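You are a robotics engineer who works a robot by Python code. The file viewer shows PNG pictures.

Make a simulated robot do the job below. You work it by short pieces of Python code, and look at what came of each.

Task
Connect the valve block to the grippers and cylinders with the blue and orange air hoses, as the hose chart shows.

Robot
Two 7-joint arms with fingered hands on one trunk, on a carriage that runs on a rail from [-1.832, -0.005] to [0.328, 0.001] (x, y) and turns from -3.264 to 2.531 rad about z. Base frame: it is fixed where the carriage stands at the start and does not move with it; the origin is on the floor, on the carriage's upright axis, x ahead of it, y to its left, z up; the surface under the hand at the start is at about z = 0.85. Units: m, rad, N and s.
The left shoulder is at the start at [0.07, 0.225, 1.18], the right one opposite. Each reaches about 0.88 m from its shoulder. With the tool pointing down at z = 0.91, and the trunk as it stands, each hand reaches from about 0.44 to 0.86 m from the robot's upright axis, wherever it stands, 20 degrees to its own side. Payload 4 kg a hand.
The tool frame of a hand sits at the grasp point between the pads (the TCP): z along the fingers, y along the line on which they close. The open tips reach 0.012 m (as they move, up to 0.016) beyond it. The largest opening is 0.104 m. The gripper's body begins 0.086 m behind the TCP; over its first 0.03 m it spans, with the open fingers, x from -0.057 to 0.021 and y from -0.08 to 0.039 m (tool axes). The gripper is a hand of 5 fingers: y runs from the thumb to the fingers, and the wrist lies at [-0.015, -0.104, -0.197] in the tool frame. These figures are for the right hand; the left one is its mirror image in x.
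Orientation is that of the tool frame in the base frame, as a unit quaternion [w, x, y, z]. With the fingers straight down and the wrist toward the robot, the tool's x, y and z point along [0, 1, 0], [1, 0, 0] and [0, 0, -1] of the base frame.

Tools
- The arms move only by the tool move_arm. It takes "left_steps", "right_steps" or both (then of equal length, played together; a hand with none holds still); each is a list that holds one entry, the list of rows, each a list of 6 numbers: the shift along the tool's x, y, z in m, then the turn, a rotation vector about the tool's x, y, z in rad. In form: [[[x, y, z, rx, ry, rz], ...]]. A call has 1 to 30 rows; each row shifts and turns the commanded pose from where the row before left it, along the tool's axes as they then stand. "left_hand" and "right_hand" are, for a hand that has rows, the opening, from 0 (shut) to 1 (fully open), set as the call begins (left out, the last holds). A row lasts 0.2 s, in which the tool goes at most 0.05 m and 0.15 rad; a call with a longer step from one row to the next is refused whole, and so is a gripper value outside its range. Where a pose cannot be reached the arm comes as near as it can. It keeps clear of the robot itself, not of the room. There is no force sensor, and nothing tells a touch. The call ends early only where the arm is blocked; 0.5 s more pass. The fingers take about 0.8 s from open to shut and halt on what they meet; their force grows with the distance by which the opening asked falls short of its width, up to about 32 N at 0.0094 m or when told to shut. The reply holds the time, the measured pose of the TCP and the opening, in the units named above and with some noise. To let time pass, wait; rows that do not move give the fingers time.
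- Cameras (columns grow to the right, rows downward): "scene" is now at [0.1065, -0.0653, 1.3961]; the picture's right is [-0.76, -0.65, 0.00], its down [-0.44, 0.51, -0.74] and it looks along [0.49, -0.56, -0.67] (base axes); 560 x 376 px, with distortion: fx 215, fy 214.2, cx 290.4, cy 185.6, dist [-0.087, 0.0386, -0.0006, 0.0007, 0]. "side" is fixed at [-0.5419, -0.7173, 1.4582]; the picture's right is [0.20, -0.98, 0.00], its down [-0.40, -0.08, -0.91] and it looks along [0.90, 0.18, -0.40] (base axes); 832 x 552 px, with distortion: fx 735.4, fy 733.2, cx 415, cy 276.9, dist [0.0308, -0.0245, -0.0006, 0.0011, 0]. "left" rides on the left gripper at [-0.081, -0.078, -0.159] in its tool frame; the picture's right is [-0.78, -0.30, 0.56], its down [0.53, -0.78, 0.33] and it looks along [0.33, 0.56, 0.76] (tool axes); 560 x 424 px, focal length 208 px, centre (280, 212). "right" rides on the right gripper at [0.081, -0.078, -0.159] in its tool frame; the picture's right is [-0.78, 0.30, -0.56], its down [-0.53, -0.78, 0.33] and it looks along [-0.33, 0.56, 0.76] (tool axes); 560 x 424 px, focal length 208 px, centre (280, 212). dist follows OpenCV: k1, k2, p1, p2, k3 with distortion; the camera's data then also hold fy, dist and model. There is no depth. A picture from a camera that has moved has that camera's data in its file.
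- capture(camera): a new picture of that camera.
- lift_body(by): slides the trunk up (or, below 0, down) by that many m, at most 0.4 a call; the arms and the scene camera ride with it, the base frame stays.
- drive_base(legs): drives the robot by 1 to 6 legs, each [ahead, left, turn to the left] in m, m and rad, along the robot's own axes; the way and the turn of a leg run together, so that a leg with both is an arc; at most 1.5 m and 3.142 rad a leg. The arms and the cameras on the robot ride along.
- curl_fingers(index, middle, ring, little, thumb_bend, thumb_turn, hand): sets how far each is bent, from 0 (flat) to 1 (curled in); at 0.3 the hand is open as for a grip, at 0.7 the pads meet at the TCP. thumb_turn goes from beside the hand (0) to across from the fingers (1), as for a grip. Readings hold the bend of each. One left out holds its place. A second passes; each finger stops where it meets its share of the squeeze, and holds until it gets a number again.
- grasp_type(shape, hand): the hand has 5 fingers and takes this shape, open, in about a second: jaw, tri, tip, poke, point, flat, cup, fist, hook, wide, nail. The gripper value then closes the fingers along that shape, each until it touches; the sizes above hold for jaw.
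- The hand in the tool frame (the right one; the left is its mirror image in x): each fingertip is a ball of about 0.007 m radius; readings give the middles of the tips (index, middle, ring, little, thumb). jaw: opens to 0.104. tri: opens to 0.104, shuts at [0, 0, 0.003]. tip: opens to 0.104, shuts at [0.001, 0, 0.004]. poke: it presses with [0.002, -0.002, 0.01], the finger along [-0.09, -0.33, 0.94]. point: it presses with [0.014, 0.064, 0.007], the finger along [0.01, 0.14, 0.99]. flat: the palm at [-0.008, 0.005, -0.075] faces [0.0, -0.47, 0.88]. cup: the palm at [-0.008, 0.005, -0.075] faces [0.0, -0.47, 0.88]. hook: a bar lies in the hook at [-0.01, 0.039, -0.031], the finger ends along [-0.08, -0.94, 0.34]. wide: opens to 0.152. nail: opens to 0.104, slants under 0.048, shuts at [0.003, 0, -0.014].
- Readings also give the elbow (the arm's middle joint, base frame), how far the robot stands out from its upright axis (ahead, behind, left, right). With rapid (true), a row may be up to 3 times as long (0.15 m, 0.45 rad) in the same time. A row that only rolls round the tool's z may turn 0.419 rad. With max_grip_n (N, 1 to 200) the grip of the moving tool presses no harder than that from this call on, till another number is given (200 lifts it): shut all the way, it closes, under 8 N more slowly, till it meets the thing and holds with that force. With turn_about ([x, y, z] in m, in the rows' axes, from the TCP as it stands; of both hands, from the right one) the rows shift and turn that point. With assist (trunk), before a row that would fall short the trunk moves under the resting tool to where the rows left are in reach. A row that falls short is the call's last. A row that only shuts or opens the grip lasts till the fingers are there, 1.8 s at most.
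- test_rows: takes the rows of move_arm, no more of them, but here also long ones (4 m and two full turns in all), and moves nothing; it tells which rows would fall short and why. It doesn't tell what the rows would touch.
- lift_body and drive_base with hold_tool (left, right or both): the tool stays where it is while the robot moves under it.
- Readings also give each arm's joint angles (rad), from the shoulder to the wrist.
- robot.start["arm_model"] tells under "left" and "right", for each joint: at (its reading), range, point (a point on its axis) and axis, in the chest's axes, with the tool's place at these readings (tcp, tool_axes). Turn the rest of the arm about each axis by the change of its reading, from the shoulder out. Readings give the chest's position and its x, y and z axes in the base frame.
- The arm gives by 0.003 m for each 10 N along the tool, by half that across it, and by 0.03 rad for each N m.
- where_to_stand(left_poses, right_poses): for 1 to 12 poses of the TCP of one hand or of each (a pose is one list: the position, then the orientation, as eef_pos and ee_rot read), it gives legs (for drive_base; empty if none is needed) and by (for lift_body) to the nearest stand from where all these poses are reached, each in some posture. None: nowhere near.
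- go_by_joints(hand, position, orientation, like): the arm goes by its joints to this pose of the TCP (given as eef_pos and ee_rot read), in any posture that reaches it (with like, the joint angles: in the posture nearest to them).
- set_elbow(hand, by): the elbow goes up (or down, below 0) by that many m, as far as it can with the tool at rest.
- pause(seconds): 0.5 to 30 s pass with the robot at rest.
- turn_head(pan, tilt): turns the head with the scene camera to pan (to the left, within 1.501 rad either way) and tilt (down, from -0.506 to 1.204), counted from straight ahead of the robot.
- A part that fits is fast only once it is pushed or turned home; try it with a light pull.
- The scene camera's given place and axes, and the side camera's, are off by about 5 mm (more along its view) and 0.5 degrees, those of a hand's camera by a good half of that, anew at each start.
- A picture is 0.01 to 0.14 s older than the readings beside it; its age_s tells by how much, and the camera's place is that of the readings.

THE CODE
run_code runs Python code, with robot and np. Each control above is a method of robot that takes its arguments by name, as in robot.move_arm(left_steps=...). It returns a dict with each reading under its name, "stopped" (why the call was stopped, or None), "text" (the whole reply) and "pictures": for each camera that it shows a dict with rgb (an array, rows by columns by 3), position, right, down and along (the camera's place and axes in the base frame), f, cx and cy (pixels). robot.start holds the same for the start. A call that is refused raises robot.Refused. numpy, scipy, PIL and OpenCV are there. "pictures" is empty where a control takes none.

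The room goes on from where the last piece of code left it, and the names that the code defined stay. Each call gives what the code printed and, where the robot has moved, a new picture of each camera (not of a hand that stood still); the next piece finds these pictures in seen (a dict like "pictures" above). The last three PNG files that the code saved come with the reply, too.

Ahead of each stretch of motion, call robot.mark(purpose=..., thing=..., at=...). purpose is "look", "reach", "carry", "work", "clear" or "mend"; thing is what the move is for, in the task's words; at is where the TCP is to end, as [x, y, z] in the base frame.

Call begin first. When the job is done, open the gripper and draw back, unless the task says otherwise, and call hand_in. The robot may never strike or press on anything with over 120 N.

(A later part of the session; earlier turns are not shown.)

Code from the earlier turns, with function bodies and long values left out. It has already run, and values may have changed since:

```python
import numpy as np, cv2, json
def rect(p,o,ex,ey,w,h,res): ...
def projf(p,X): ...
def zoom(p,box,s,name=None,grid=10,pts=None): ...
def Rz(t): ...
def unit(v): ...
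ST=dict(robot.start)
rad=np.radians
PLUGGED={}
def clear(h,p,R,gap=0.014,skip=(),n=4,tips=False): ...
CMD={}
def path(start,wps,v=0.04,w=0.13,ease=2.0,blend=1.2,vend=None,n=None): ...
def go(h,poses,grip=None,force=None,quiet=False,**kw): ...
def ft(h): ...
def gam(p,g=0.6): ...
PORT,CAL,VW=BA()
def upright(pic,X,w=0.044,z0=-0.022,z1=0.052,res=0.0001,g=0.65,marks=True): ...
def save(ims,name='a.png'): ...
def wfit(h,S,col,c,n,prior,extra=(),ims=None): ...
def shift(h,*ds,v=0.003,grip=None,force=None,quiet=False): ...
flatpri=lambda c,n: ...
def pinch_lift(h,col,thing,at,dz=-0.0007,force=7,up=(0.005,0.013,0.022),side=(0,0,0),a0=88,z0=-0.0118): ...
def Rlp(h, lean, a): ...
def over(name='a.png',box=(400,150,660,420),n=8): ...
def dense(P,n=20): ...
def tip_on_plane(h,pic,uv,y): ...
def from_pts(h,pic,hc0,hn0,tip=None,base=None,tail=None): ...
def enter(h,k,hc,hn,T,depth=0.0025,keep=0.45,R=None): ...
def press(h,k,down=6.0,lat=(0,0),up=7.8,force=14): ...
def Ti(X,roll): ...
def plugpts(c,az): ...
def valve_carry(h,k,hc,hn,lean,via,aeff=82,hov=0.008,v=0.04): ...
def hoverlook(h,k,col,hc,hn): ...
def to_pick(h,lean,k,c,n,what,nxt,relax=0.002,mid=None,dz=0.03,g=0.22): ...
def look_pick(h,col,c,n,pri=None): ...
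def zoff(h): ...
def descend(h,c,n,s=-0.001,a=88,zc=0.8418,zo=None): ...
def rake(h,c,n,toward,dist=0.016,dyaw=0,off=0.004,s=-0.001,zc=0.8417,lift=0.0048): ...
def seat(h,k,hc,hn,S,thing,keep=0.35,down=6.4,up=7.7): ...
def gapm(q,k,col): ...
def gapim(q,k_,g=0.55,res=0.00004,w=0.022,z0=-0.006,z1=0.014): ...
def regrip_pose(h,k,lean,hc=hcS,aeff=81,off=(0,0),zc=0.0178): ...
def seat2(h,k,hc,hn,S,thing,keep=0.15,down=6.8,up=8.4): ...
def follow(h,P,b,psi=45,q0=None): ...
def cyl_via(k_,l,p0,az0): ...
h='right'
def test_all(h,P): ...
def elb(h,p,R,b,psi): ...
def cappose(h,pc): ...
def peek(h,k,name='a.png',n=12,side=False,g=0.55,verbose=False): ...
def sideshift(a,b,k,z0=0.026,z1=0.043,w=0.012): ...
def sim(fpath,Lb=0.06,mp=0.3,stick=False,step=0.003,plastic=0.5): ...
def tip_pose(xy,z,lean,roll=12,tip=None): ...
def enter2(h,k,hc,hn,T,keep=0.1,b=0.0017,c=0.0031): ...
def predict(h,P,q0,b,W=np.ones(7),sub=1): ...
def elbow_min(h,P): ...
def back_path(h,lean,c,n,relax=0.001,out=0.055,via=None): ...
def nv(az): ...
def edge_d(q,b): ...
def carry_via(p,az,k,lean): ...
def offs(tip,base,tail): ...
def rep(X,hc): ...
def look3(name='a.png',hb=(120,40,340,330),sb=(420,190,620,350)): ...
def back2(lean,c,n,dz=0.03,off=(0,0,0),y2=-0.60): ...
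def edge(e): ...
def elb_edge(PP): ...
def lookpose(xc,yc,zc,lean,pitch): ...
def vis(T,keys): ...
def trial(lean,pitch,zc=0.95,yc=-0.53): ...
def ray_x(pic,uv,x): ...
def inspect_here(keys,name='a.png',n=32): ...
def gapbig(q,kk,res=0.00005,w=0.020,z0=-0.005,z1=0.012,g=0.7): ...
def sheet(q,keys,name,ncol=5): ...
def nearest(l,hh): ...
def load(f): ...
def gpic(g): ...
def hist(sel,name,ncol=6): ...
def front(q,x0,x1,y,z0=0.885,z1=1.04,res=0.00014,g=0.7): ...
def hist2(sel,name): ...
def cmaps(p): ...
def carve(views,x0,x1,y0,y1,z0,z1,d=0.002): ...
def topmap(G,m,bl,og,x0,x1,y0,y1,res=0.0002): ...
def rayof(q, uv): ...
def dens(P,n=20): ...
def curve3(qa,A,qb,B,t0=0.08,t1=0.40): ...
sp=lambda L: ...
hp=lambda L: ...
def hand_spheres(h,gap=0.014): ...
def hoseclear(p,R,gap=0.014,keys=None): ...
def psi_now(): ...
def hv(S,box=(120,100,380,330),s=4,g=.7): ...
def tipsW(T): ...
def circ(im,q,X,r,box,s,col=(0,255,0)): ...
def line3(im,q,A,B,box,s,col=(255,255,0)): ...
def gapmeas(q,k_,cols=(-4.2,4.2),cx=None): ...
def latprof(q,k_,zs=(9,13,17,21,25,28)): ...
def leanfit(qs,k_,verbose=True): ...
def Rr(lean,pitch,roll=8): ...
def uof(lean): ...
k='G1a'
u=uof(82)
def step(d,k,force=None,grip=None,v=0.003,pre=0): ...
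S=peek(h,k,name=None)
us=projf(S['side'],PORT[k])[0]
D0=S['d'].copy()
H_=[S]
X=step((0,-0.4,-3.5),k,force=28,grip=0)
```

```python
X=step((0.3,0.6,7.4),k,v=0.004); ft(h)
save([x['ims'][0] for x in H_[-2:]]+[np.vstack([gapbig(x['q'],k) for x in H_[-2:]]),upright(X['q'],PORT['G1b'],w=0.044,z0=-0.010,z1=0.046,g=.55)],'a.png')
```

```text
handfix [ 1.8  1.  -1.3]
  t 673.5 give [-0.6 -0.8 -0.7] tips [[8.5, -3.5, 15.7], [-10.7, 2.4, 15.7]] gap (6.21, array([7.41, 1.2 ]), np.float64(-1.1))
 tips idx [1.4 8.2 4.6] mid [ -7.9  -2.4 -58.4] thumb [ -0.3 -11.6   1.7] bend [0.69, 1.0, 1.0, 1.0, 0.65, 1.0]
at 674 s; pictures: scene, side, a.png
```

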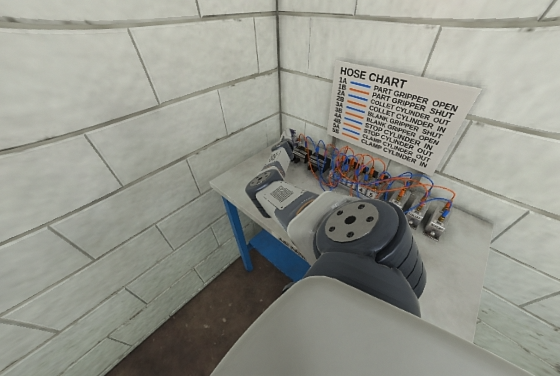

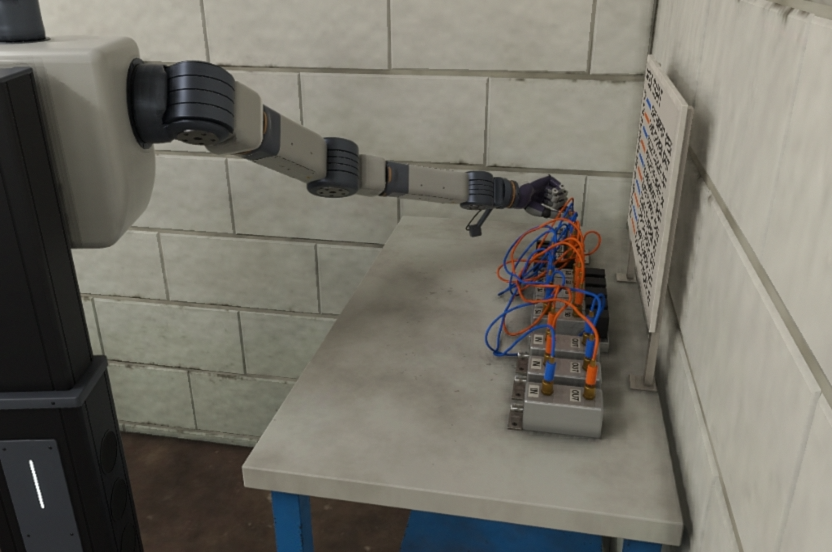

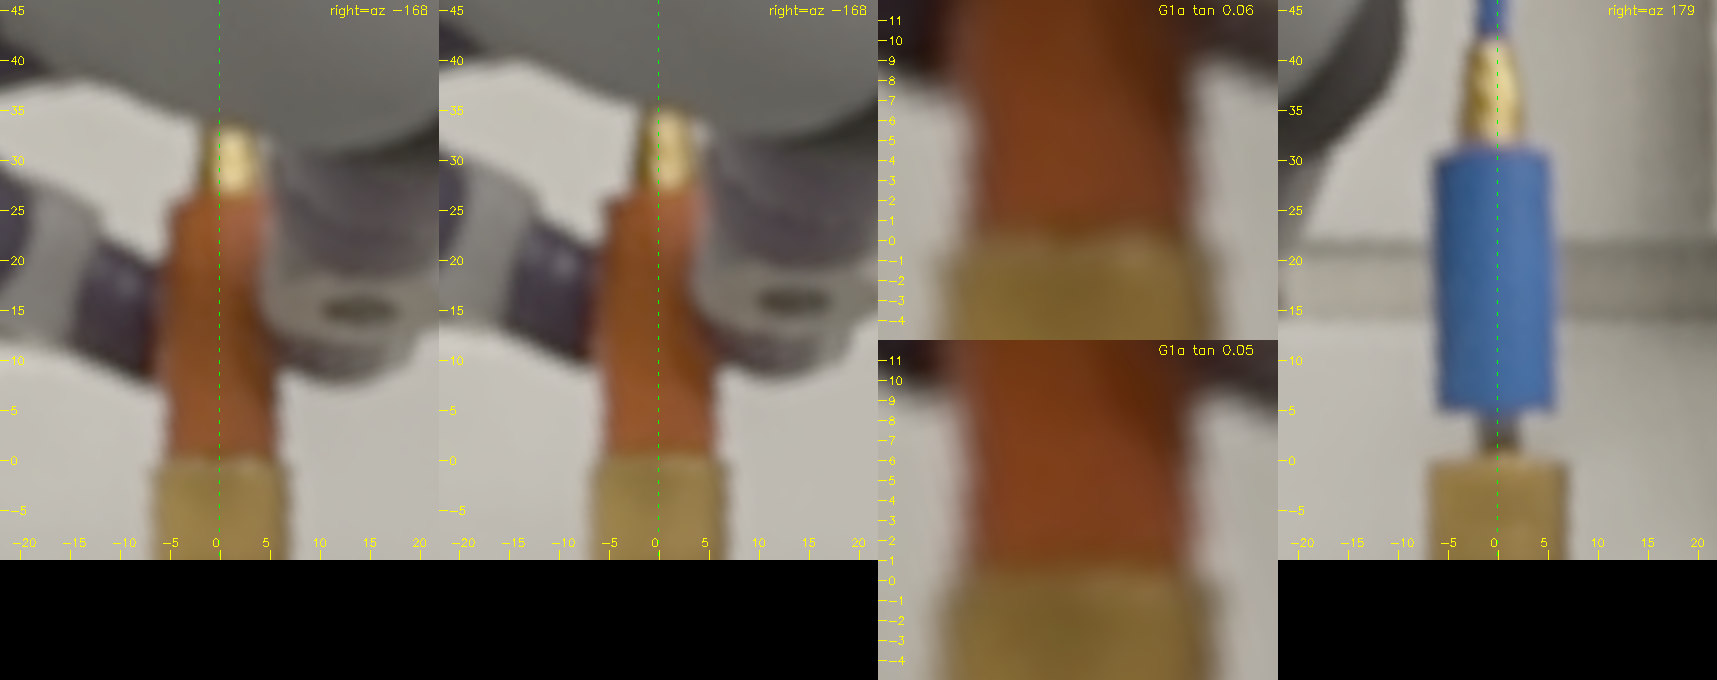

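```python
X=step((0,0,2.2),k,v=0.004); ft(h)
save([x['ims'][0] for x in H_[-2:]]+[np.vstack([gapbig(x['q'],k) for x in H_[-2:]])],'a.png')
```

```text
handfix [ 2.2  0.7 -3.1]
  t 674.1 give [-0.2 -1.1 -2.5] tips [[8.8, -3.7, 16.1], [-10.4, 2.1, 16.1]] gap (7.65, array([ 7.36, -0.29]), np.float64(-1.1))
 tips idx [1.4 8.2 4.6] mid [ -7.9  -2.4 -58.4] thumb [ -0.3 -11.6   1.7] bend [0.69, 1.0, 1.0, 1.0, 0.65, 1.0]
at 674 s; pictures: scene, side, a.png
```

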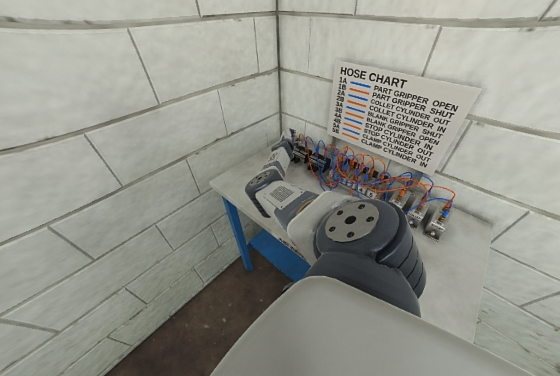

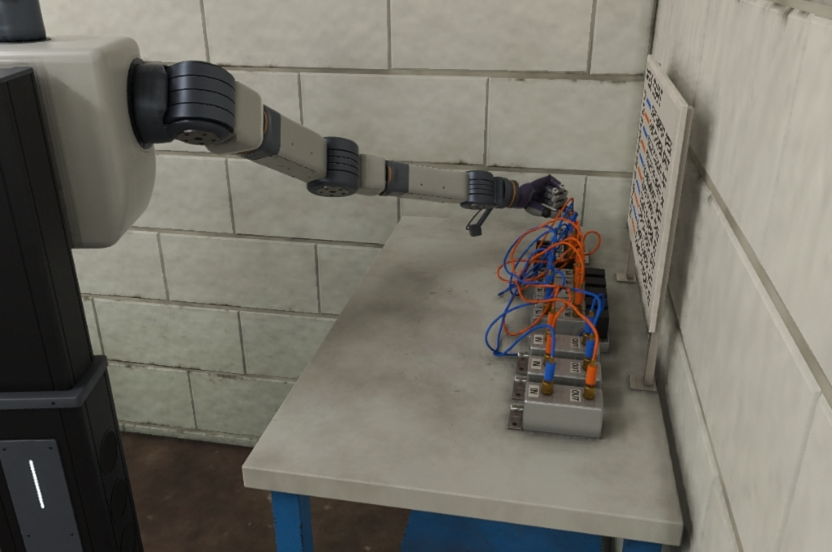

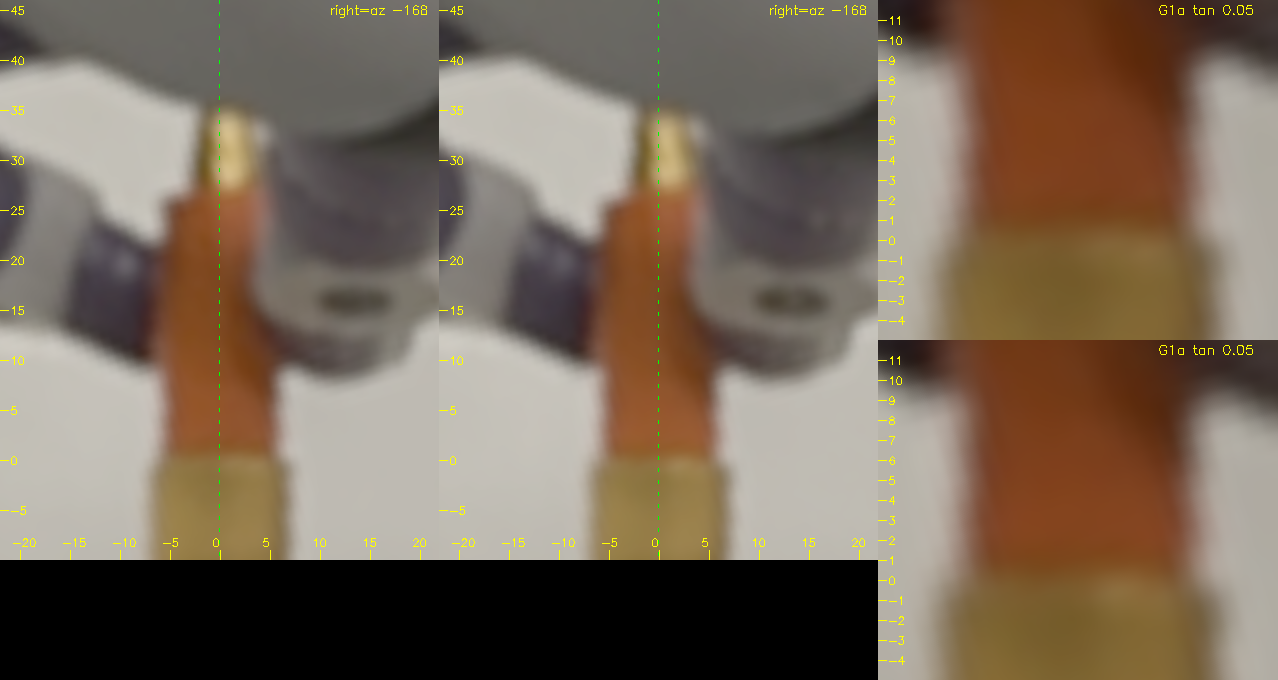

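```python
HOME={'G1a'}
TIPC=np.array([0.0005,-0.0017,0.003]); OFF=np.array([2.1,1.3,-0.5])*1e-3
def gpose(k,R,dxy=(0,0),z=0.024): return PORT[k]+[dxy[0]*1e-3,dxy[1]*1e-3,z]-R@TIPC-OFF
p0,R=CMD[h]; k='G1b'; p=gpose(k,R,(0.4,0))
robot.mark(purpose='reach',thing='blue hose plug in the BLANK GRIPPER SHUT port, to press it fully home',at=[float(x) for x in p])
P=[(p0+[0,0,-0.001],R)]+path((p0+[0,0,-0.001],R),[(p0+u*0.026+[0,0,0.003],R,0.011),(p+u*0.027,R,0.018),(p,R,0.008)],ease=1.2)
print(len(P),[clear(h,a+OFF,b,0.020,(),1)[0][:2] for a,b in P]); print(test_all(h,P))
r=go(h,P,grip=0.195,force=200); ft(h)
def arrive(k,box=(170,170,350,330),side=True):
    global D0,H_,us,S
    S=peek(h,k,name=None); tw=(tipsW(S['T'])-PORT[k])*1e3; print(' tips',tw.round(1).tolist(),'centre',tw.mean(0).round(1),'gap',gapmeas(S['q'],k))
    D0=S['d'].copy(); H_=[S]; us=projf(S['side'],PORT[k])[0]
    s=560/(0.075*735/np.linalg.norm(PORT[k]-S['side']['position'])); hw=280/s
    bx=(us[0]-hw,us[1]-1.65*hw,us[0]+hw*.7,us[1]+0.35*hw); i2=zoom(gam(S['side'],.7),bx,s,grid=20); line3(i2,S['side'],PORT[k],PORT[k]+[0,0,0.055],bx,s,(0,255,0))
    save([hv(S,box,3.5),S['ims'][0],i2],'a.png'); return S
S=arrive(k)
```

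```text
11 [(0.0, 'G1a'), (0.0006, 'G1a'), (0.0053, 'G1a'), (0.0131, 'G1a'), (0.0098, 'G1a'), (0.01, 'G1a'), (0.0129, 'G1b'), (0.0075, 'G1b'), (0.0023, 'G1b'), (-0.0008, 'G1b'), (-0.0012, 'G1b')]
every row is in reach
right fingertips at the last pose, as now bent (base frame): [[0.958, -0.756, 0.941], [0.954, -0.698, 0.97], [0.95, -0.697, 0.988], [0.948, -0.696, 1.001], [0.938, -0.751, 0.94]]
t=677.5 right at [ 0.9506 -0.7518  0.942 ] meas-cmd [ 2.3596  0.3359 -1.3178] [0.11 0.05 0.09] fk-cmd [0.9 0.8 0.1] gap 0.0219 q [0.932, 0.353, 1.578, 0.974, 0.063, -0.094, -2.274] elbow [0.7215, -0.2733, 1.0703] chest z 1.257
 tips idx [-0.2 16.5  4.4] mid [ -8.8  -2.4 -47.9] thumb [ -0.7 -18.1   2.9] bend [0.62, 0.93, 0.95, 0.96, 0.61, 1.0]
 handfix [ 2.   0.5 -0.8]
 tips [[17.7, -5.7, 26.2], [-15.9, 2.0, 22.7]] centre [ 0.9 -1.8 24.5] gap (5.03, array([ 4.96, -0.07]), np.float64(-0.4))
at 677 s; pictures: scene, right, side, a.png
```

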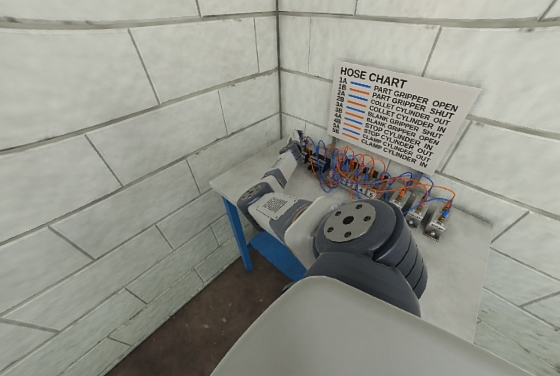

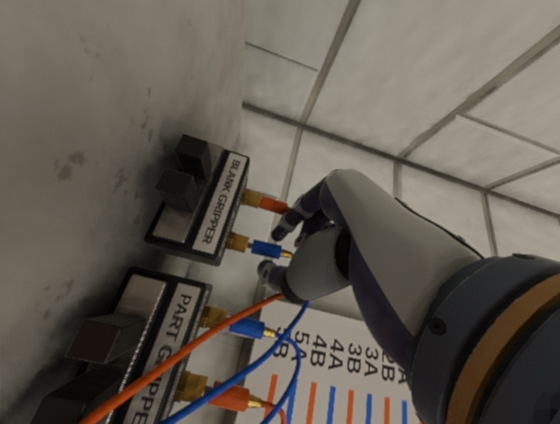

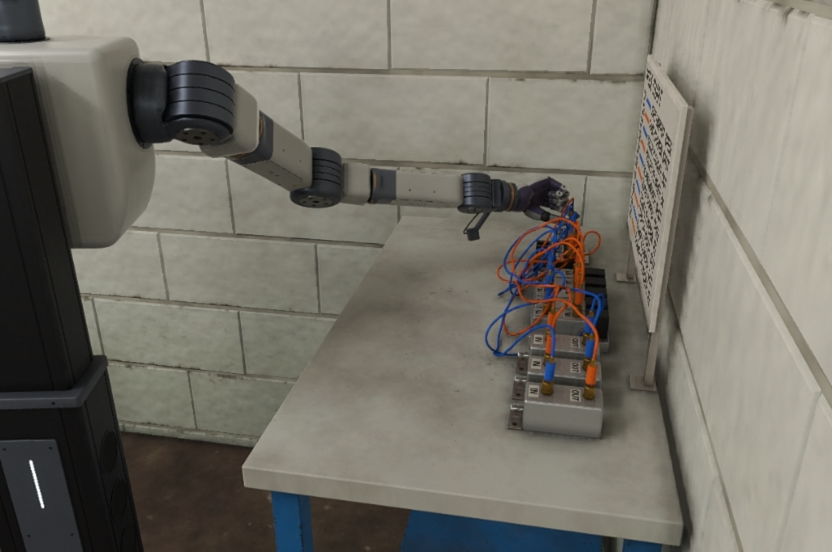

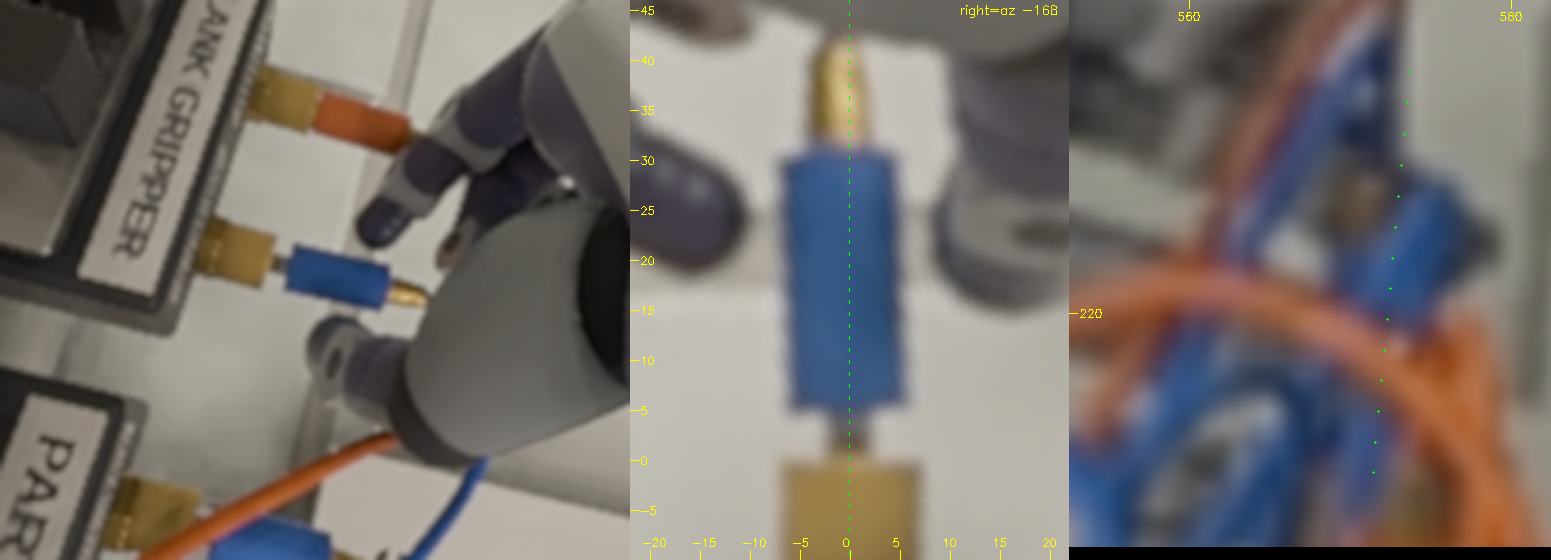

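```python
def topz(q,k_):
    X=PORT[k_]; d=X-q['position']; d[2]=0; d=unit(d); ex=np.array([d[1],-d[0],0]); res=0.0001
    im=rect(q,X-ex*0.003+[0,0,0.044],ex,(0,0,-1),0.006,0.052,res).astype(float).mean(1); z=44-np.arange(len(im))*0.1; s=im.sum(1)+30
    ch=(im[:,2]-im[:,0])/s if PLUGGED[k_]=='b' else (im[:,0]-im[:,1])/s
    return z,ch
def push(k,pre=(0,0,0),lat=(0,0),down=12.5,force=26,name='a.png'):
    global D0
    robot.mark(purpose='work',thing=THING[k]+': press it home',at=[float(x) for x in CMD[h][0]+np.array([pre[0]+lat[0],pre[1]+lat[1],pre[2]-6])*1e-3])
    p,R=CMD[h]
    if np.linalg.norm(pre)>0.7: go(h,[(p+np.array(pre)*1e-3,R)],quiet=True)
    go(h,[CMD[h]],grip=0,force=14,quiet=True); ft(h)
    if ST[h+'_finger_gap']<0.002 or ST[h+'_finger_gap']>0.0125:
        X=peek(h,k,name=None); H_.append(X); print('ODD GRIP',ST[h+'_finger_gap']); show(k); return None
    X=step((lat[0],lat[1],-down),k,force=force,grip=0,v=0.003); ft(h); show(k,name); return X
def show(k,name='a.png',n=3):
    X=H_[-1]; s=560/(0.075*735/np.linalg.norm(PORT[k]-X['side']['position'])); hw=280/s
    bx=(us[0]-hw,us[1]-1.65*hw,us[0]+hw*.7,us[1]+0.35*hw); i2=zoom(gam(X['side'],.7),bx,s,grid=20); line3(i2,X['side'],PORT[k],PORT[k]+[0,0,0.055],bx,s,(0,255,0))
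    save([x['ims'][0] for x in H_[-n:]]+[i2],name)
def tug(k,pull=1.9):
    g=H_[-1]['d']-D0
    X=step((g[0]*.7,g[1]*.7,g[2]+pull+1.0),k,v=0.0045); show(k); return X
THING={'G1a':'orange hose plug in BLANK GRIPPER OPEN','G1b':'blue hose plug in BLANK GRIPPER SHUT','G2a':'blue hose plug in PART GRIPPER OPEN','G2b':'orange hose plug in PART GRIPPER SHUT',
 'C1o':'blue hose plug in CLAMP CYLINDER OUT','C1i':'orange hose plug in CLAMP CYLINDER IN','C2o':'blue hose plug in COLLET CYLINDER OUT','C2i':'orange hose plug in COLLET CYLINDER IN','C3o':'orange hose plug in STOP CYLINDER OUT','C3i':'blue hose plug in STOP CYLINDER IN'}
for kk in PORT:
    if kk[0] in '12345': THING[kk]=('blue' if PLUGGED[kk]=='b' else 'orange')+' hose plug in valve block port '+kk
X=push(k,pre=(0,1.8,0),lat=(-0.8,-2.4),down=12.5)
```

```text
tips idx [9.  7.5 4.7] mid [ -9.1  -3.2 -50.3] thumb [  1.  -12.2   2.7] bend [0.68, 0.95, 0.97, 0.97, 0.65, 1.0]
 handfix [2.6 1.  5.5]
  t 680.9 give [0.6 0.5 6.3] tips [[10.2, -3.9, 17.9], [-8.6, 0.6, 22.7]] gap (4.96, array([ 4.58, -0.37]), np.float64(-1.2))
 tips idx [1.  8.8 4.4] mid [ -9.2  -2.1 -58.6] thumb [-5.5 -9.8  1. ] bend [0.67, 1.0, 1.0, 1.0, 0.66, 1.0]
at 681 s; pictures: scene, right, side, a.png
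```

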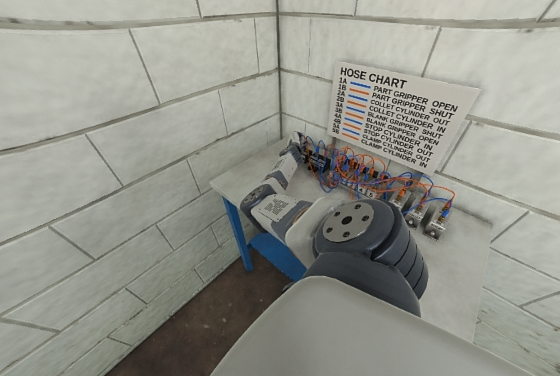

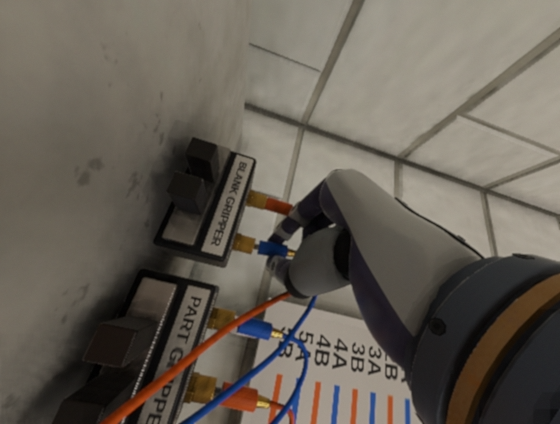

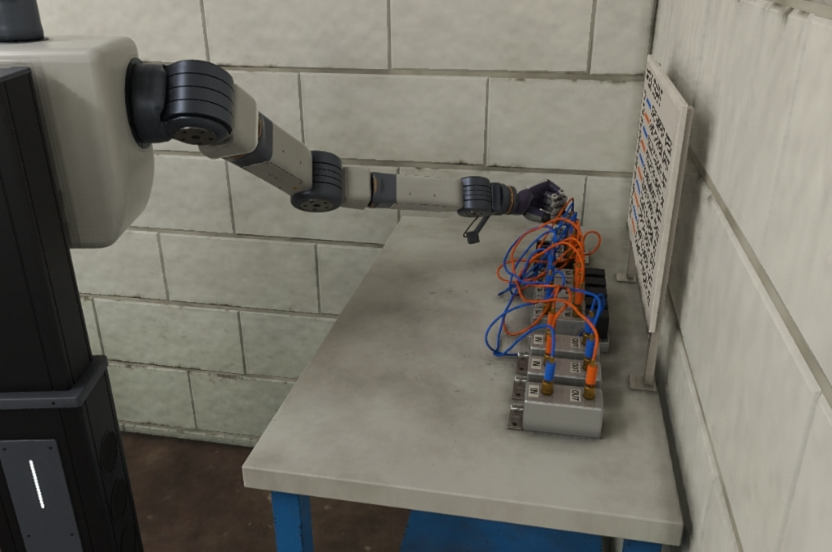

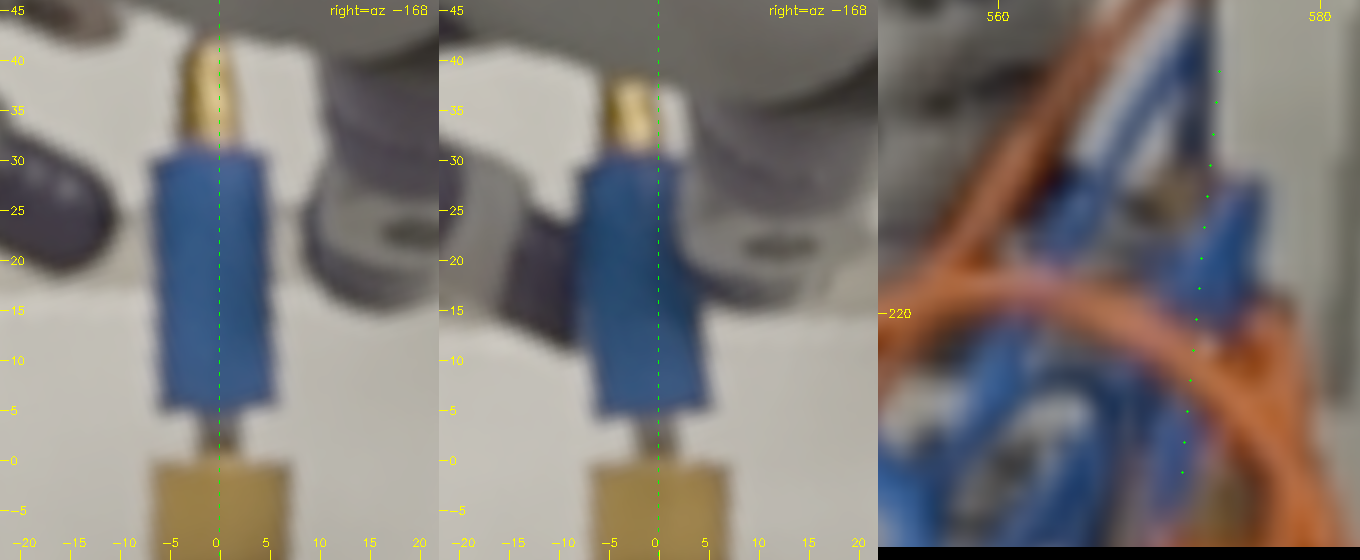

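```python
X=step((-1.8,-0.3,-3.5),k,force=28,grip=0,v=0.002); ft(h); show(k)
```

```text
handfix [2.7 0.3 6.6]
  t 682.0 give [ 0.7 -0.2  7.4] tips [[8.5, -5.0, 15.5], [-8.5, -0.2, 21.1]] gap (4.69, array([ 4.08, -0.61]), np.float64(-1.3))
 tips idx [1.  8.8 4.4] mid [ -9.2  -2.1 -58.6] thumb [-5.9 -8.   0.3] bend [0.66, 1.0, 1.0, 1.0, 0.66, 1.0]
at 682 s; pictures: scene, side, a.png
```

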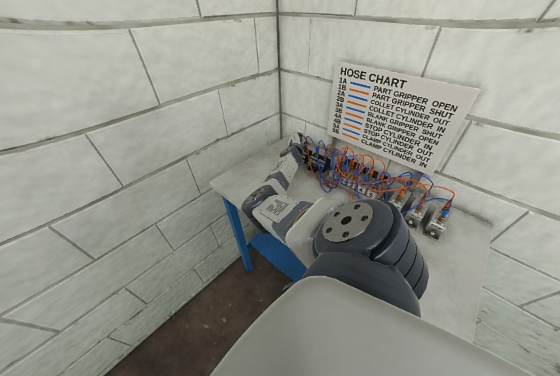

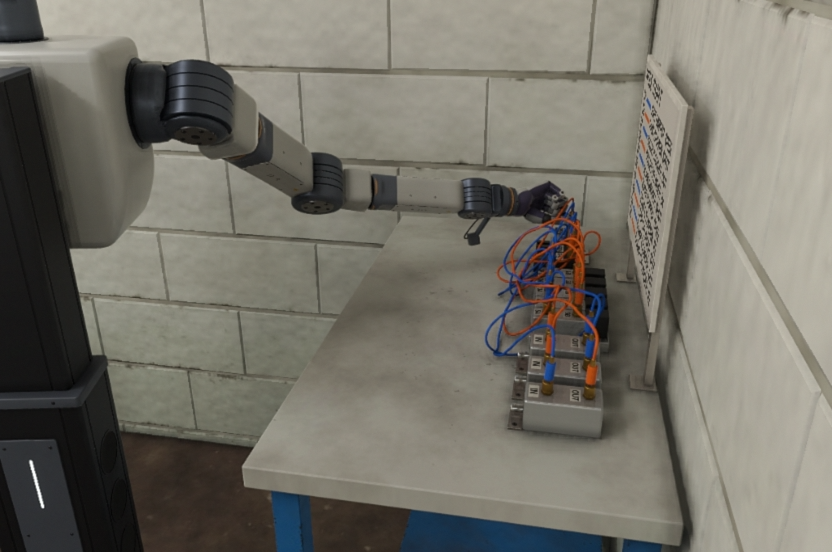

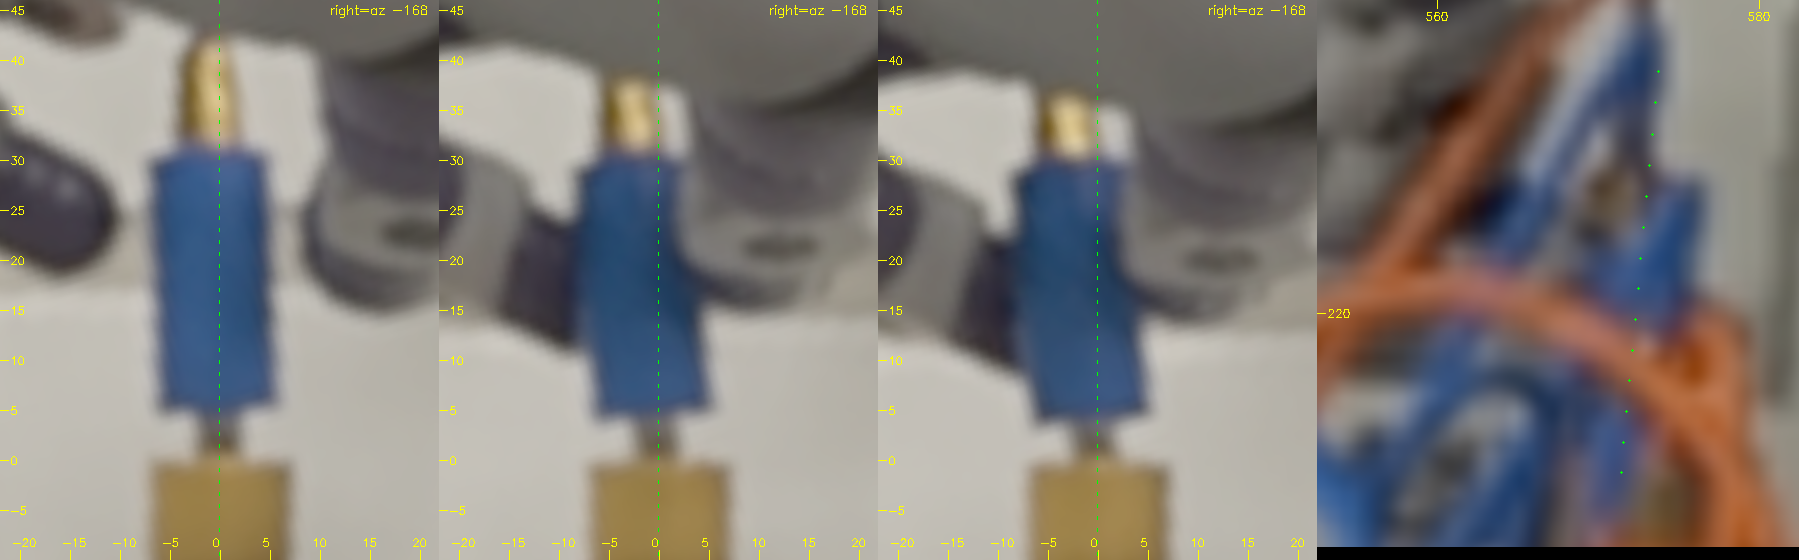

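```python
def stepR(d,roll,k,force=None,grip=None,n=2):
    p,R=CMD[h]; R2=R@Rz(rad(roll)); c=p+R@TIPC+np.array(d)*1e-3
    r=go(h,path(CMD[h],[(c-R2@TIPC,R2)],v=0.002,w=0.06,ease=1),grip=grip,force=force,quiet=True); X=peek(h,k,name=None); H_.append(X)
    print('  t',ST['t'],'give',(X['d']-D0).round(1),'tips',((tipsW(X['T'])-PORT[k])*1e3).round(1).tolist(),'gap',gapmeas(X['q'],k)); return X
X=stepR((-1.8,0.3,-1.2),6,k); ft(h); show(k)
```

```text
handfix [2.8 0.1 5.1]
  t 682.9 give [ 0.8 -0.4  5.9] tips [[6.7, -5.2, 13.8], [-10.7, 0.2, 17.7]] gap (5.28, array([6.99, 1.7 ]), np.float64(-1.0))
 tips idx [1.  8.8 4.4] mid [ -9.2  -2.1 -58.6] thumb [-5.9 -8.   0.3] bend [0.67, 1.0, 1.0, 1.0, 0.66, 1.0]
at 683 s; pictures: scene, right, side, a.png
```

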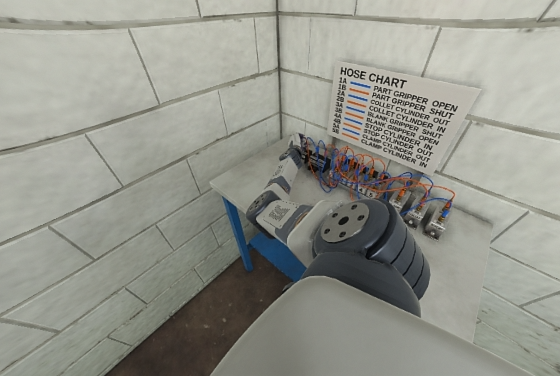

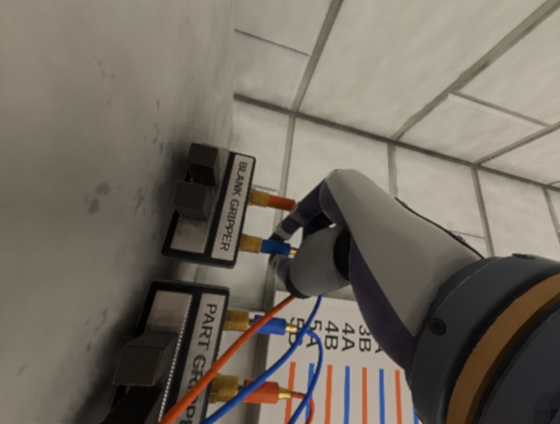

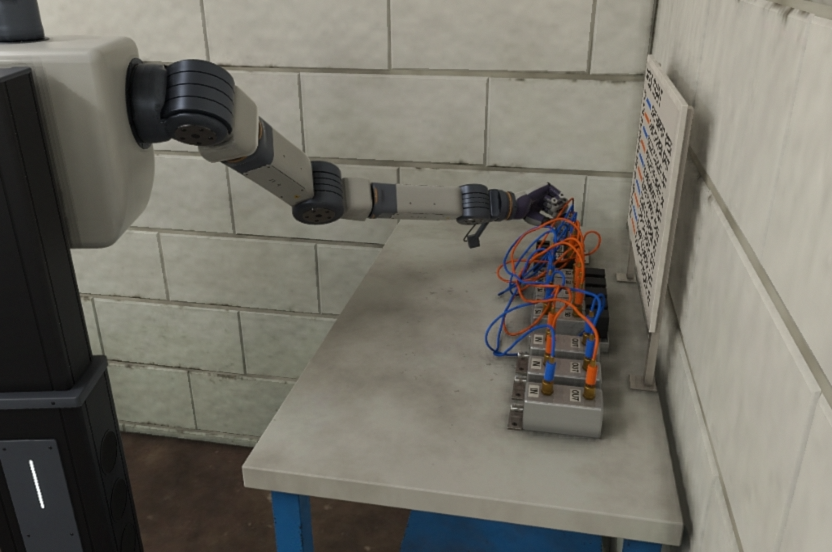

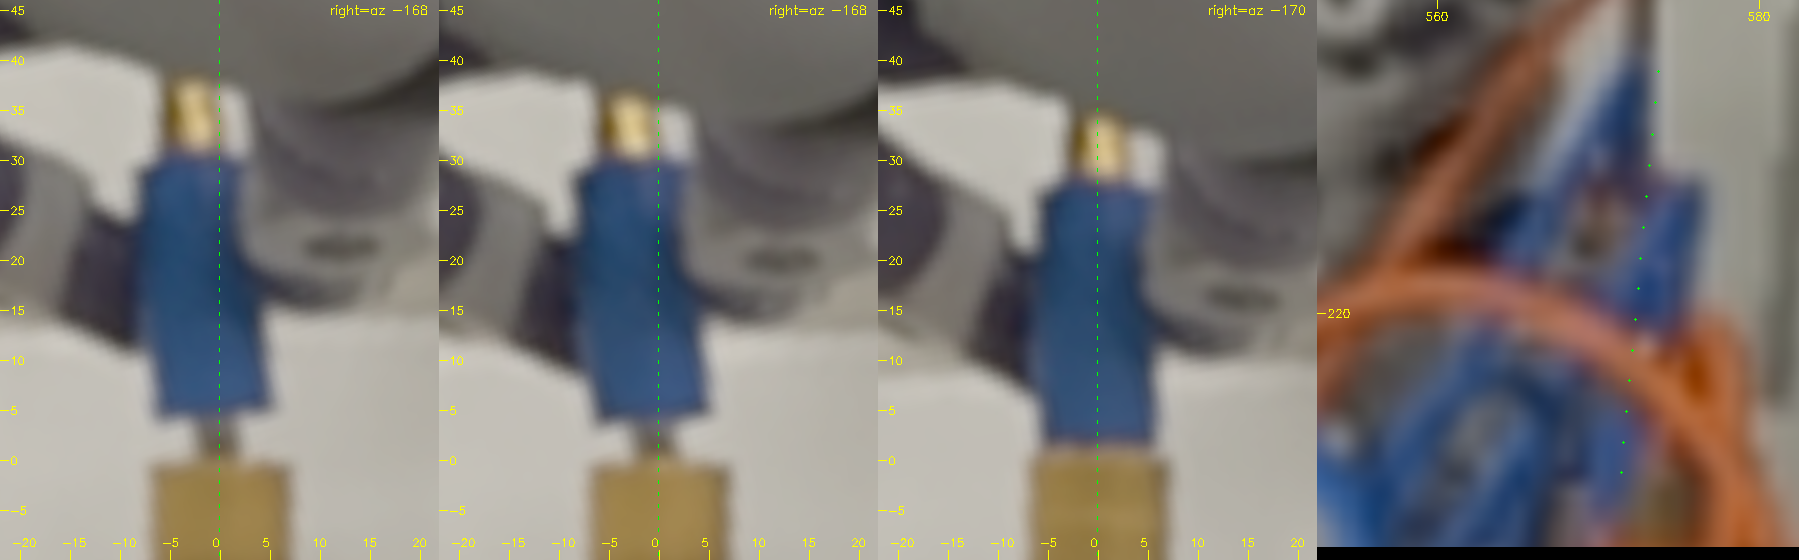

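```python
X=step((0,-0.2,-3.6),k,v=0.002); ft(h)
save([x['ims'][0] for x in H_[-2:]]+[upright(X['q'],PORT['G1a'],w=0.044,z0=-0.010,z1=0.046,g=.55),np.vstack([gapbig(H_[-2]['q'],k),gapbig(X['q'],k),gapbig(X['q'],'G1a')])],'a.png')
```

```text
handfix [2.4 0.1 7.6]
  t 683.7 give [ 0.4 -0.5  8.5] tips [[6.2, -5.5, 12.8], [-11.2, -0.0, 16.7]] gap (5.32, array([6.45, 1.13]), np.float64(-0.7))
 tips idx [1.  8.8 4.4] mid [ -9.2  -2.1 -58.6] thumb [-5.9 -8.   0.3] bend [0.66, 1.0, 1.0, 1.0, 0.66, 1.0]
at 684 s; pictures: scene, side, a.png
```

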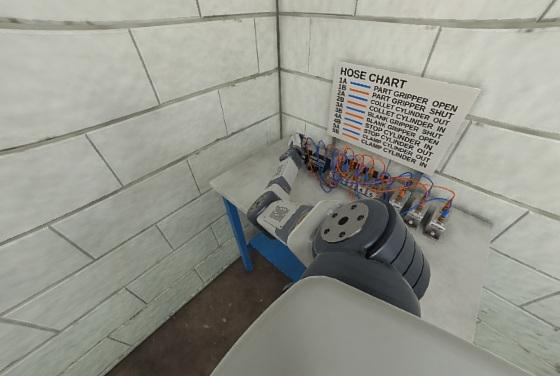

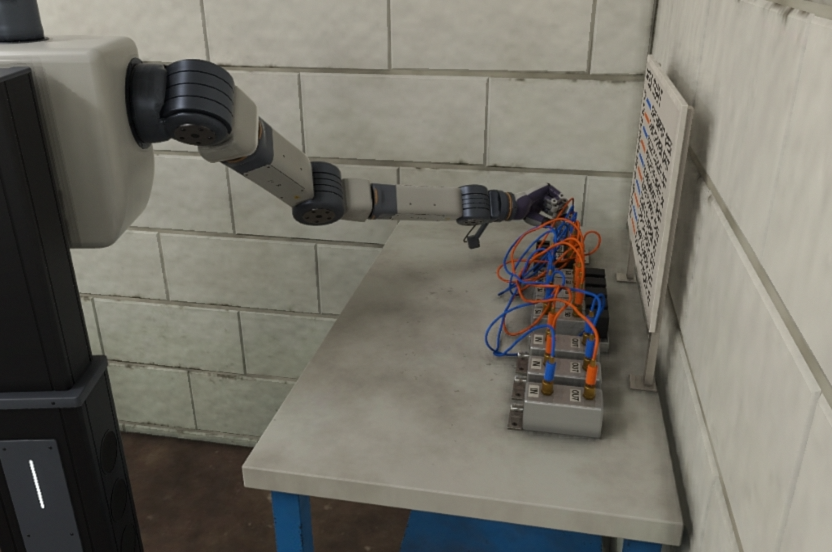

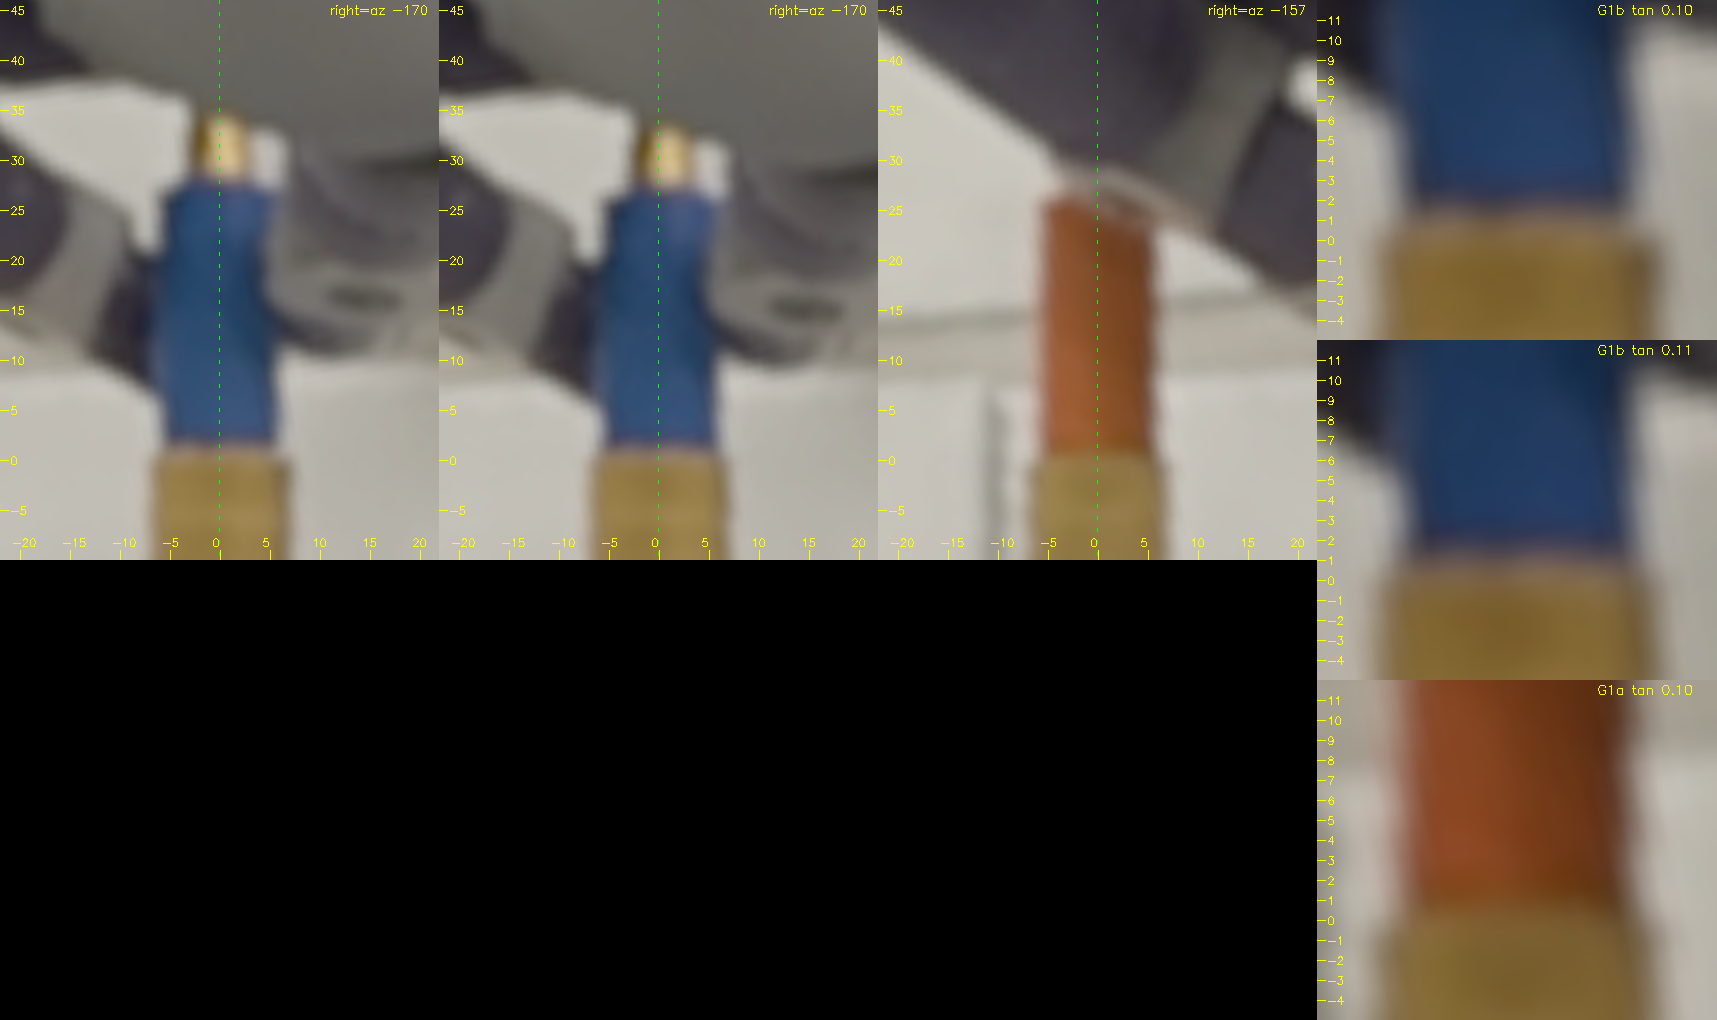

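```python
X=tug(k,pull=3.0); ft(h)
```

```text
handfix [ 2.4  0.4 -2.4]
  t 684.7 give [ 0.4 -0.1 -1.6] tips [[6.7, -5.0, 15.6], [-11.2, 0.4, 16.5]] gap (5.21, array([6.66, 1.45]), np.float64(-0.5))
 tips idx [0.9 9.  3.8] mid [ -9.2  -2.1 -58.6] thumb [-3.5 -9.   0.8] bend [0.67, 1.0, 1.0, 1.0, 0.66, 1.0]
at 685 s; pictures: scene, side, a.png
```

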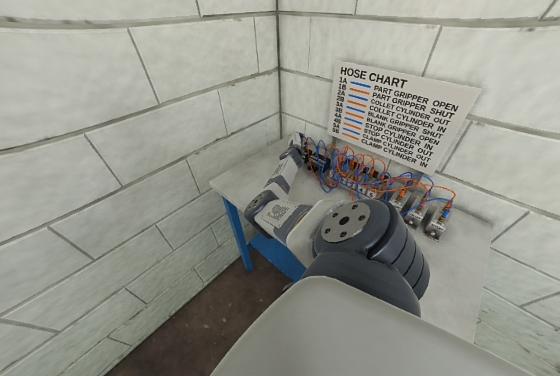

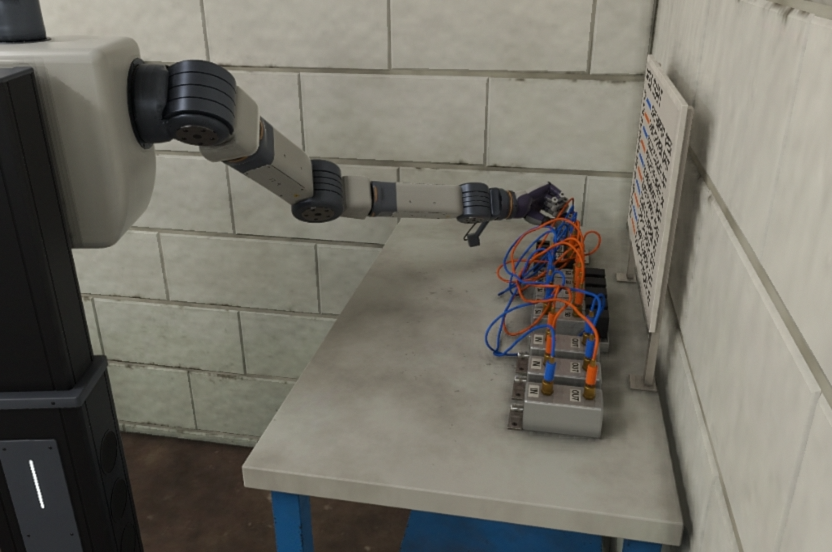

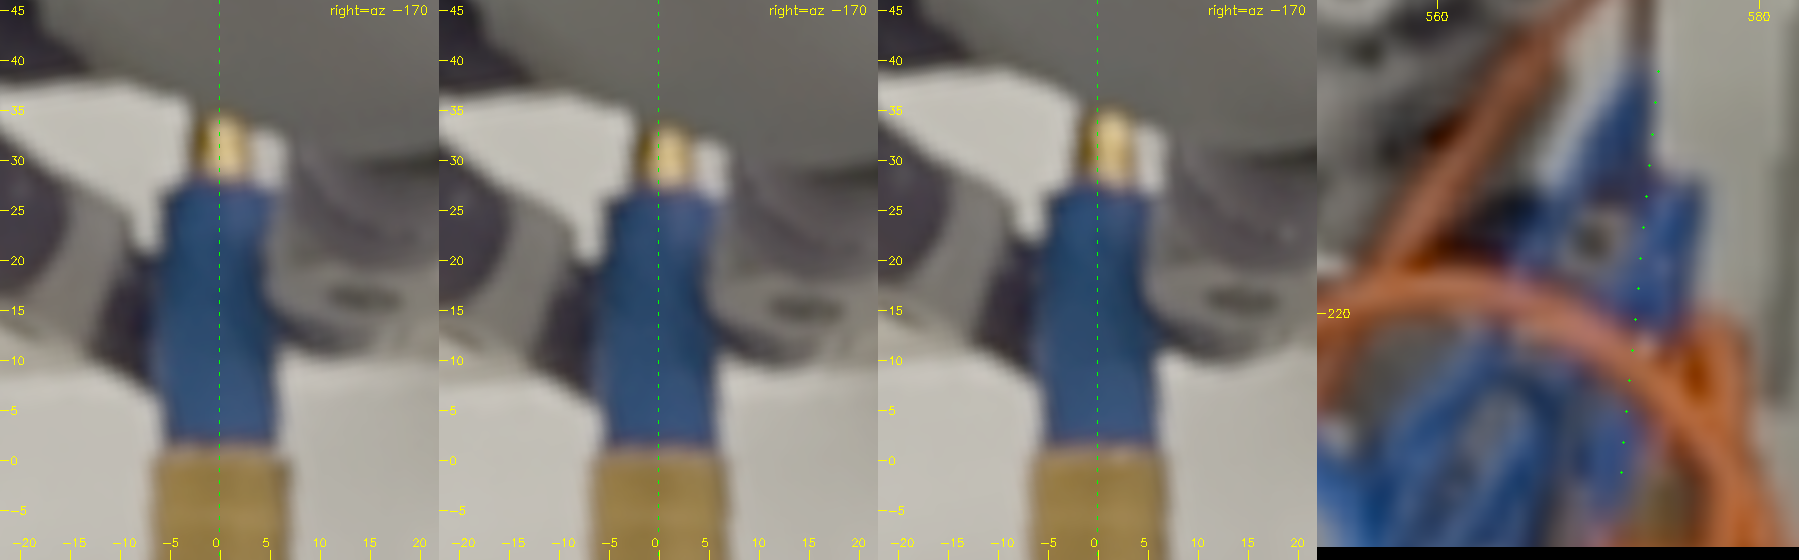

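```python
HOME.add('G1b')
p0,R0=CMD[h]; k='G2a'; R=Rr(82,72,9); p=gpose(k,R,(-1.2,0)); 
robot.mark(purpose='reach',thing=THING[k]+', to press it home',at=[float(x) for x in p])
P=[(p0+[0,0,-0.001],R0)]+path((p0+[0,0,-0.001],R0),[(p0+u*0.030+[0.002,0,0.003],R0,0.012),(p0+u*0.068+[-0.004,0,0.006],R,0.02),(p+u*0.070+[0,0,-0.003],R,0.025),(p+u*0.040+[0,0,-0.011],R,0.014)],ease=1.4)
print(len(P),[hoseclear(a+OFF,b,0.020)[0][0] for a,b in P],clear(h,P[-1][0],R,0.02,(),2),elb_edge(P)); print(test_all(h,P))
r=go(h,P,grip=0.195,force=200); ft(h)
S=peek(h,k,name=None)
save([hv(S,(130,130,370,370),3.2)]+[upright(S['q'],PORT[kk],w=0.030,z0=-0.010,z1=0.046,g=.55) for kk in ('G1a','G1b','G2a')],'a.png')
```

```text
12 [0.8, 2.1, 5.7, 9.7, 15.5, 21.6, 20.6, 14.4, 13.0, 2.4, 1.3, 2.7] [(0.0233, 'G2', 'index'), (0.0242, 'table', 'cam')] 0.10976711328081
every row is in reach
right fingertips at the last pose, as now bent (base frame): [[0.901, -0.716, 0.931], [0.897, -0.658, 0.959], [0.893, -0.656, 0.975], [0.89, -0.655, 0.988], [0.883, -0.712, 0.934]]
t=688.2 right at [ 0.8926 -0.7106  0.9317] meas-cmd [ 1.2463  2.0083 -0.6582] [-0.06  0.09 -0.06] fk-cmd [ 1.3  1.9 -0.7] gap 0.023 q [0.792, 0.15, 1.541, 1.314, 0.225, -0.199, -2.292] elbow [0.6957, -0.2145, 1.0242] chest z 1.2562
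 tips idx [ 0.2 16.7  4.2] mid [ -7.9  -3.4 -46.5] thumb [ -1.4 -17.9   1.8] bend [0.62, 0.93, 0.95, 0.96, 0.61, 1.0]
 handfix [ 1.8  1.2 -0.1]
at 688 s; pictures: scene, right, side, a.png
```

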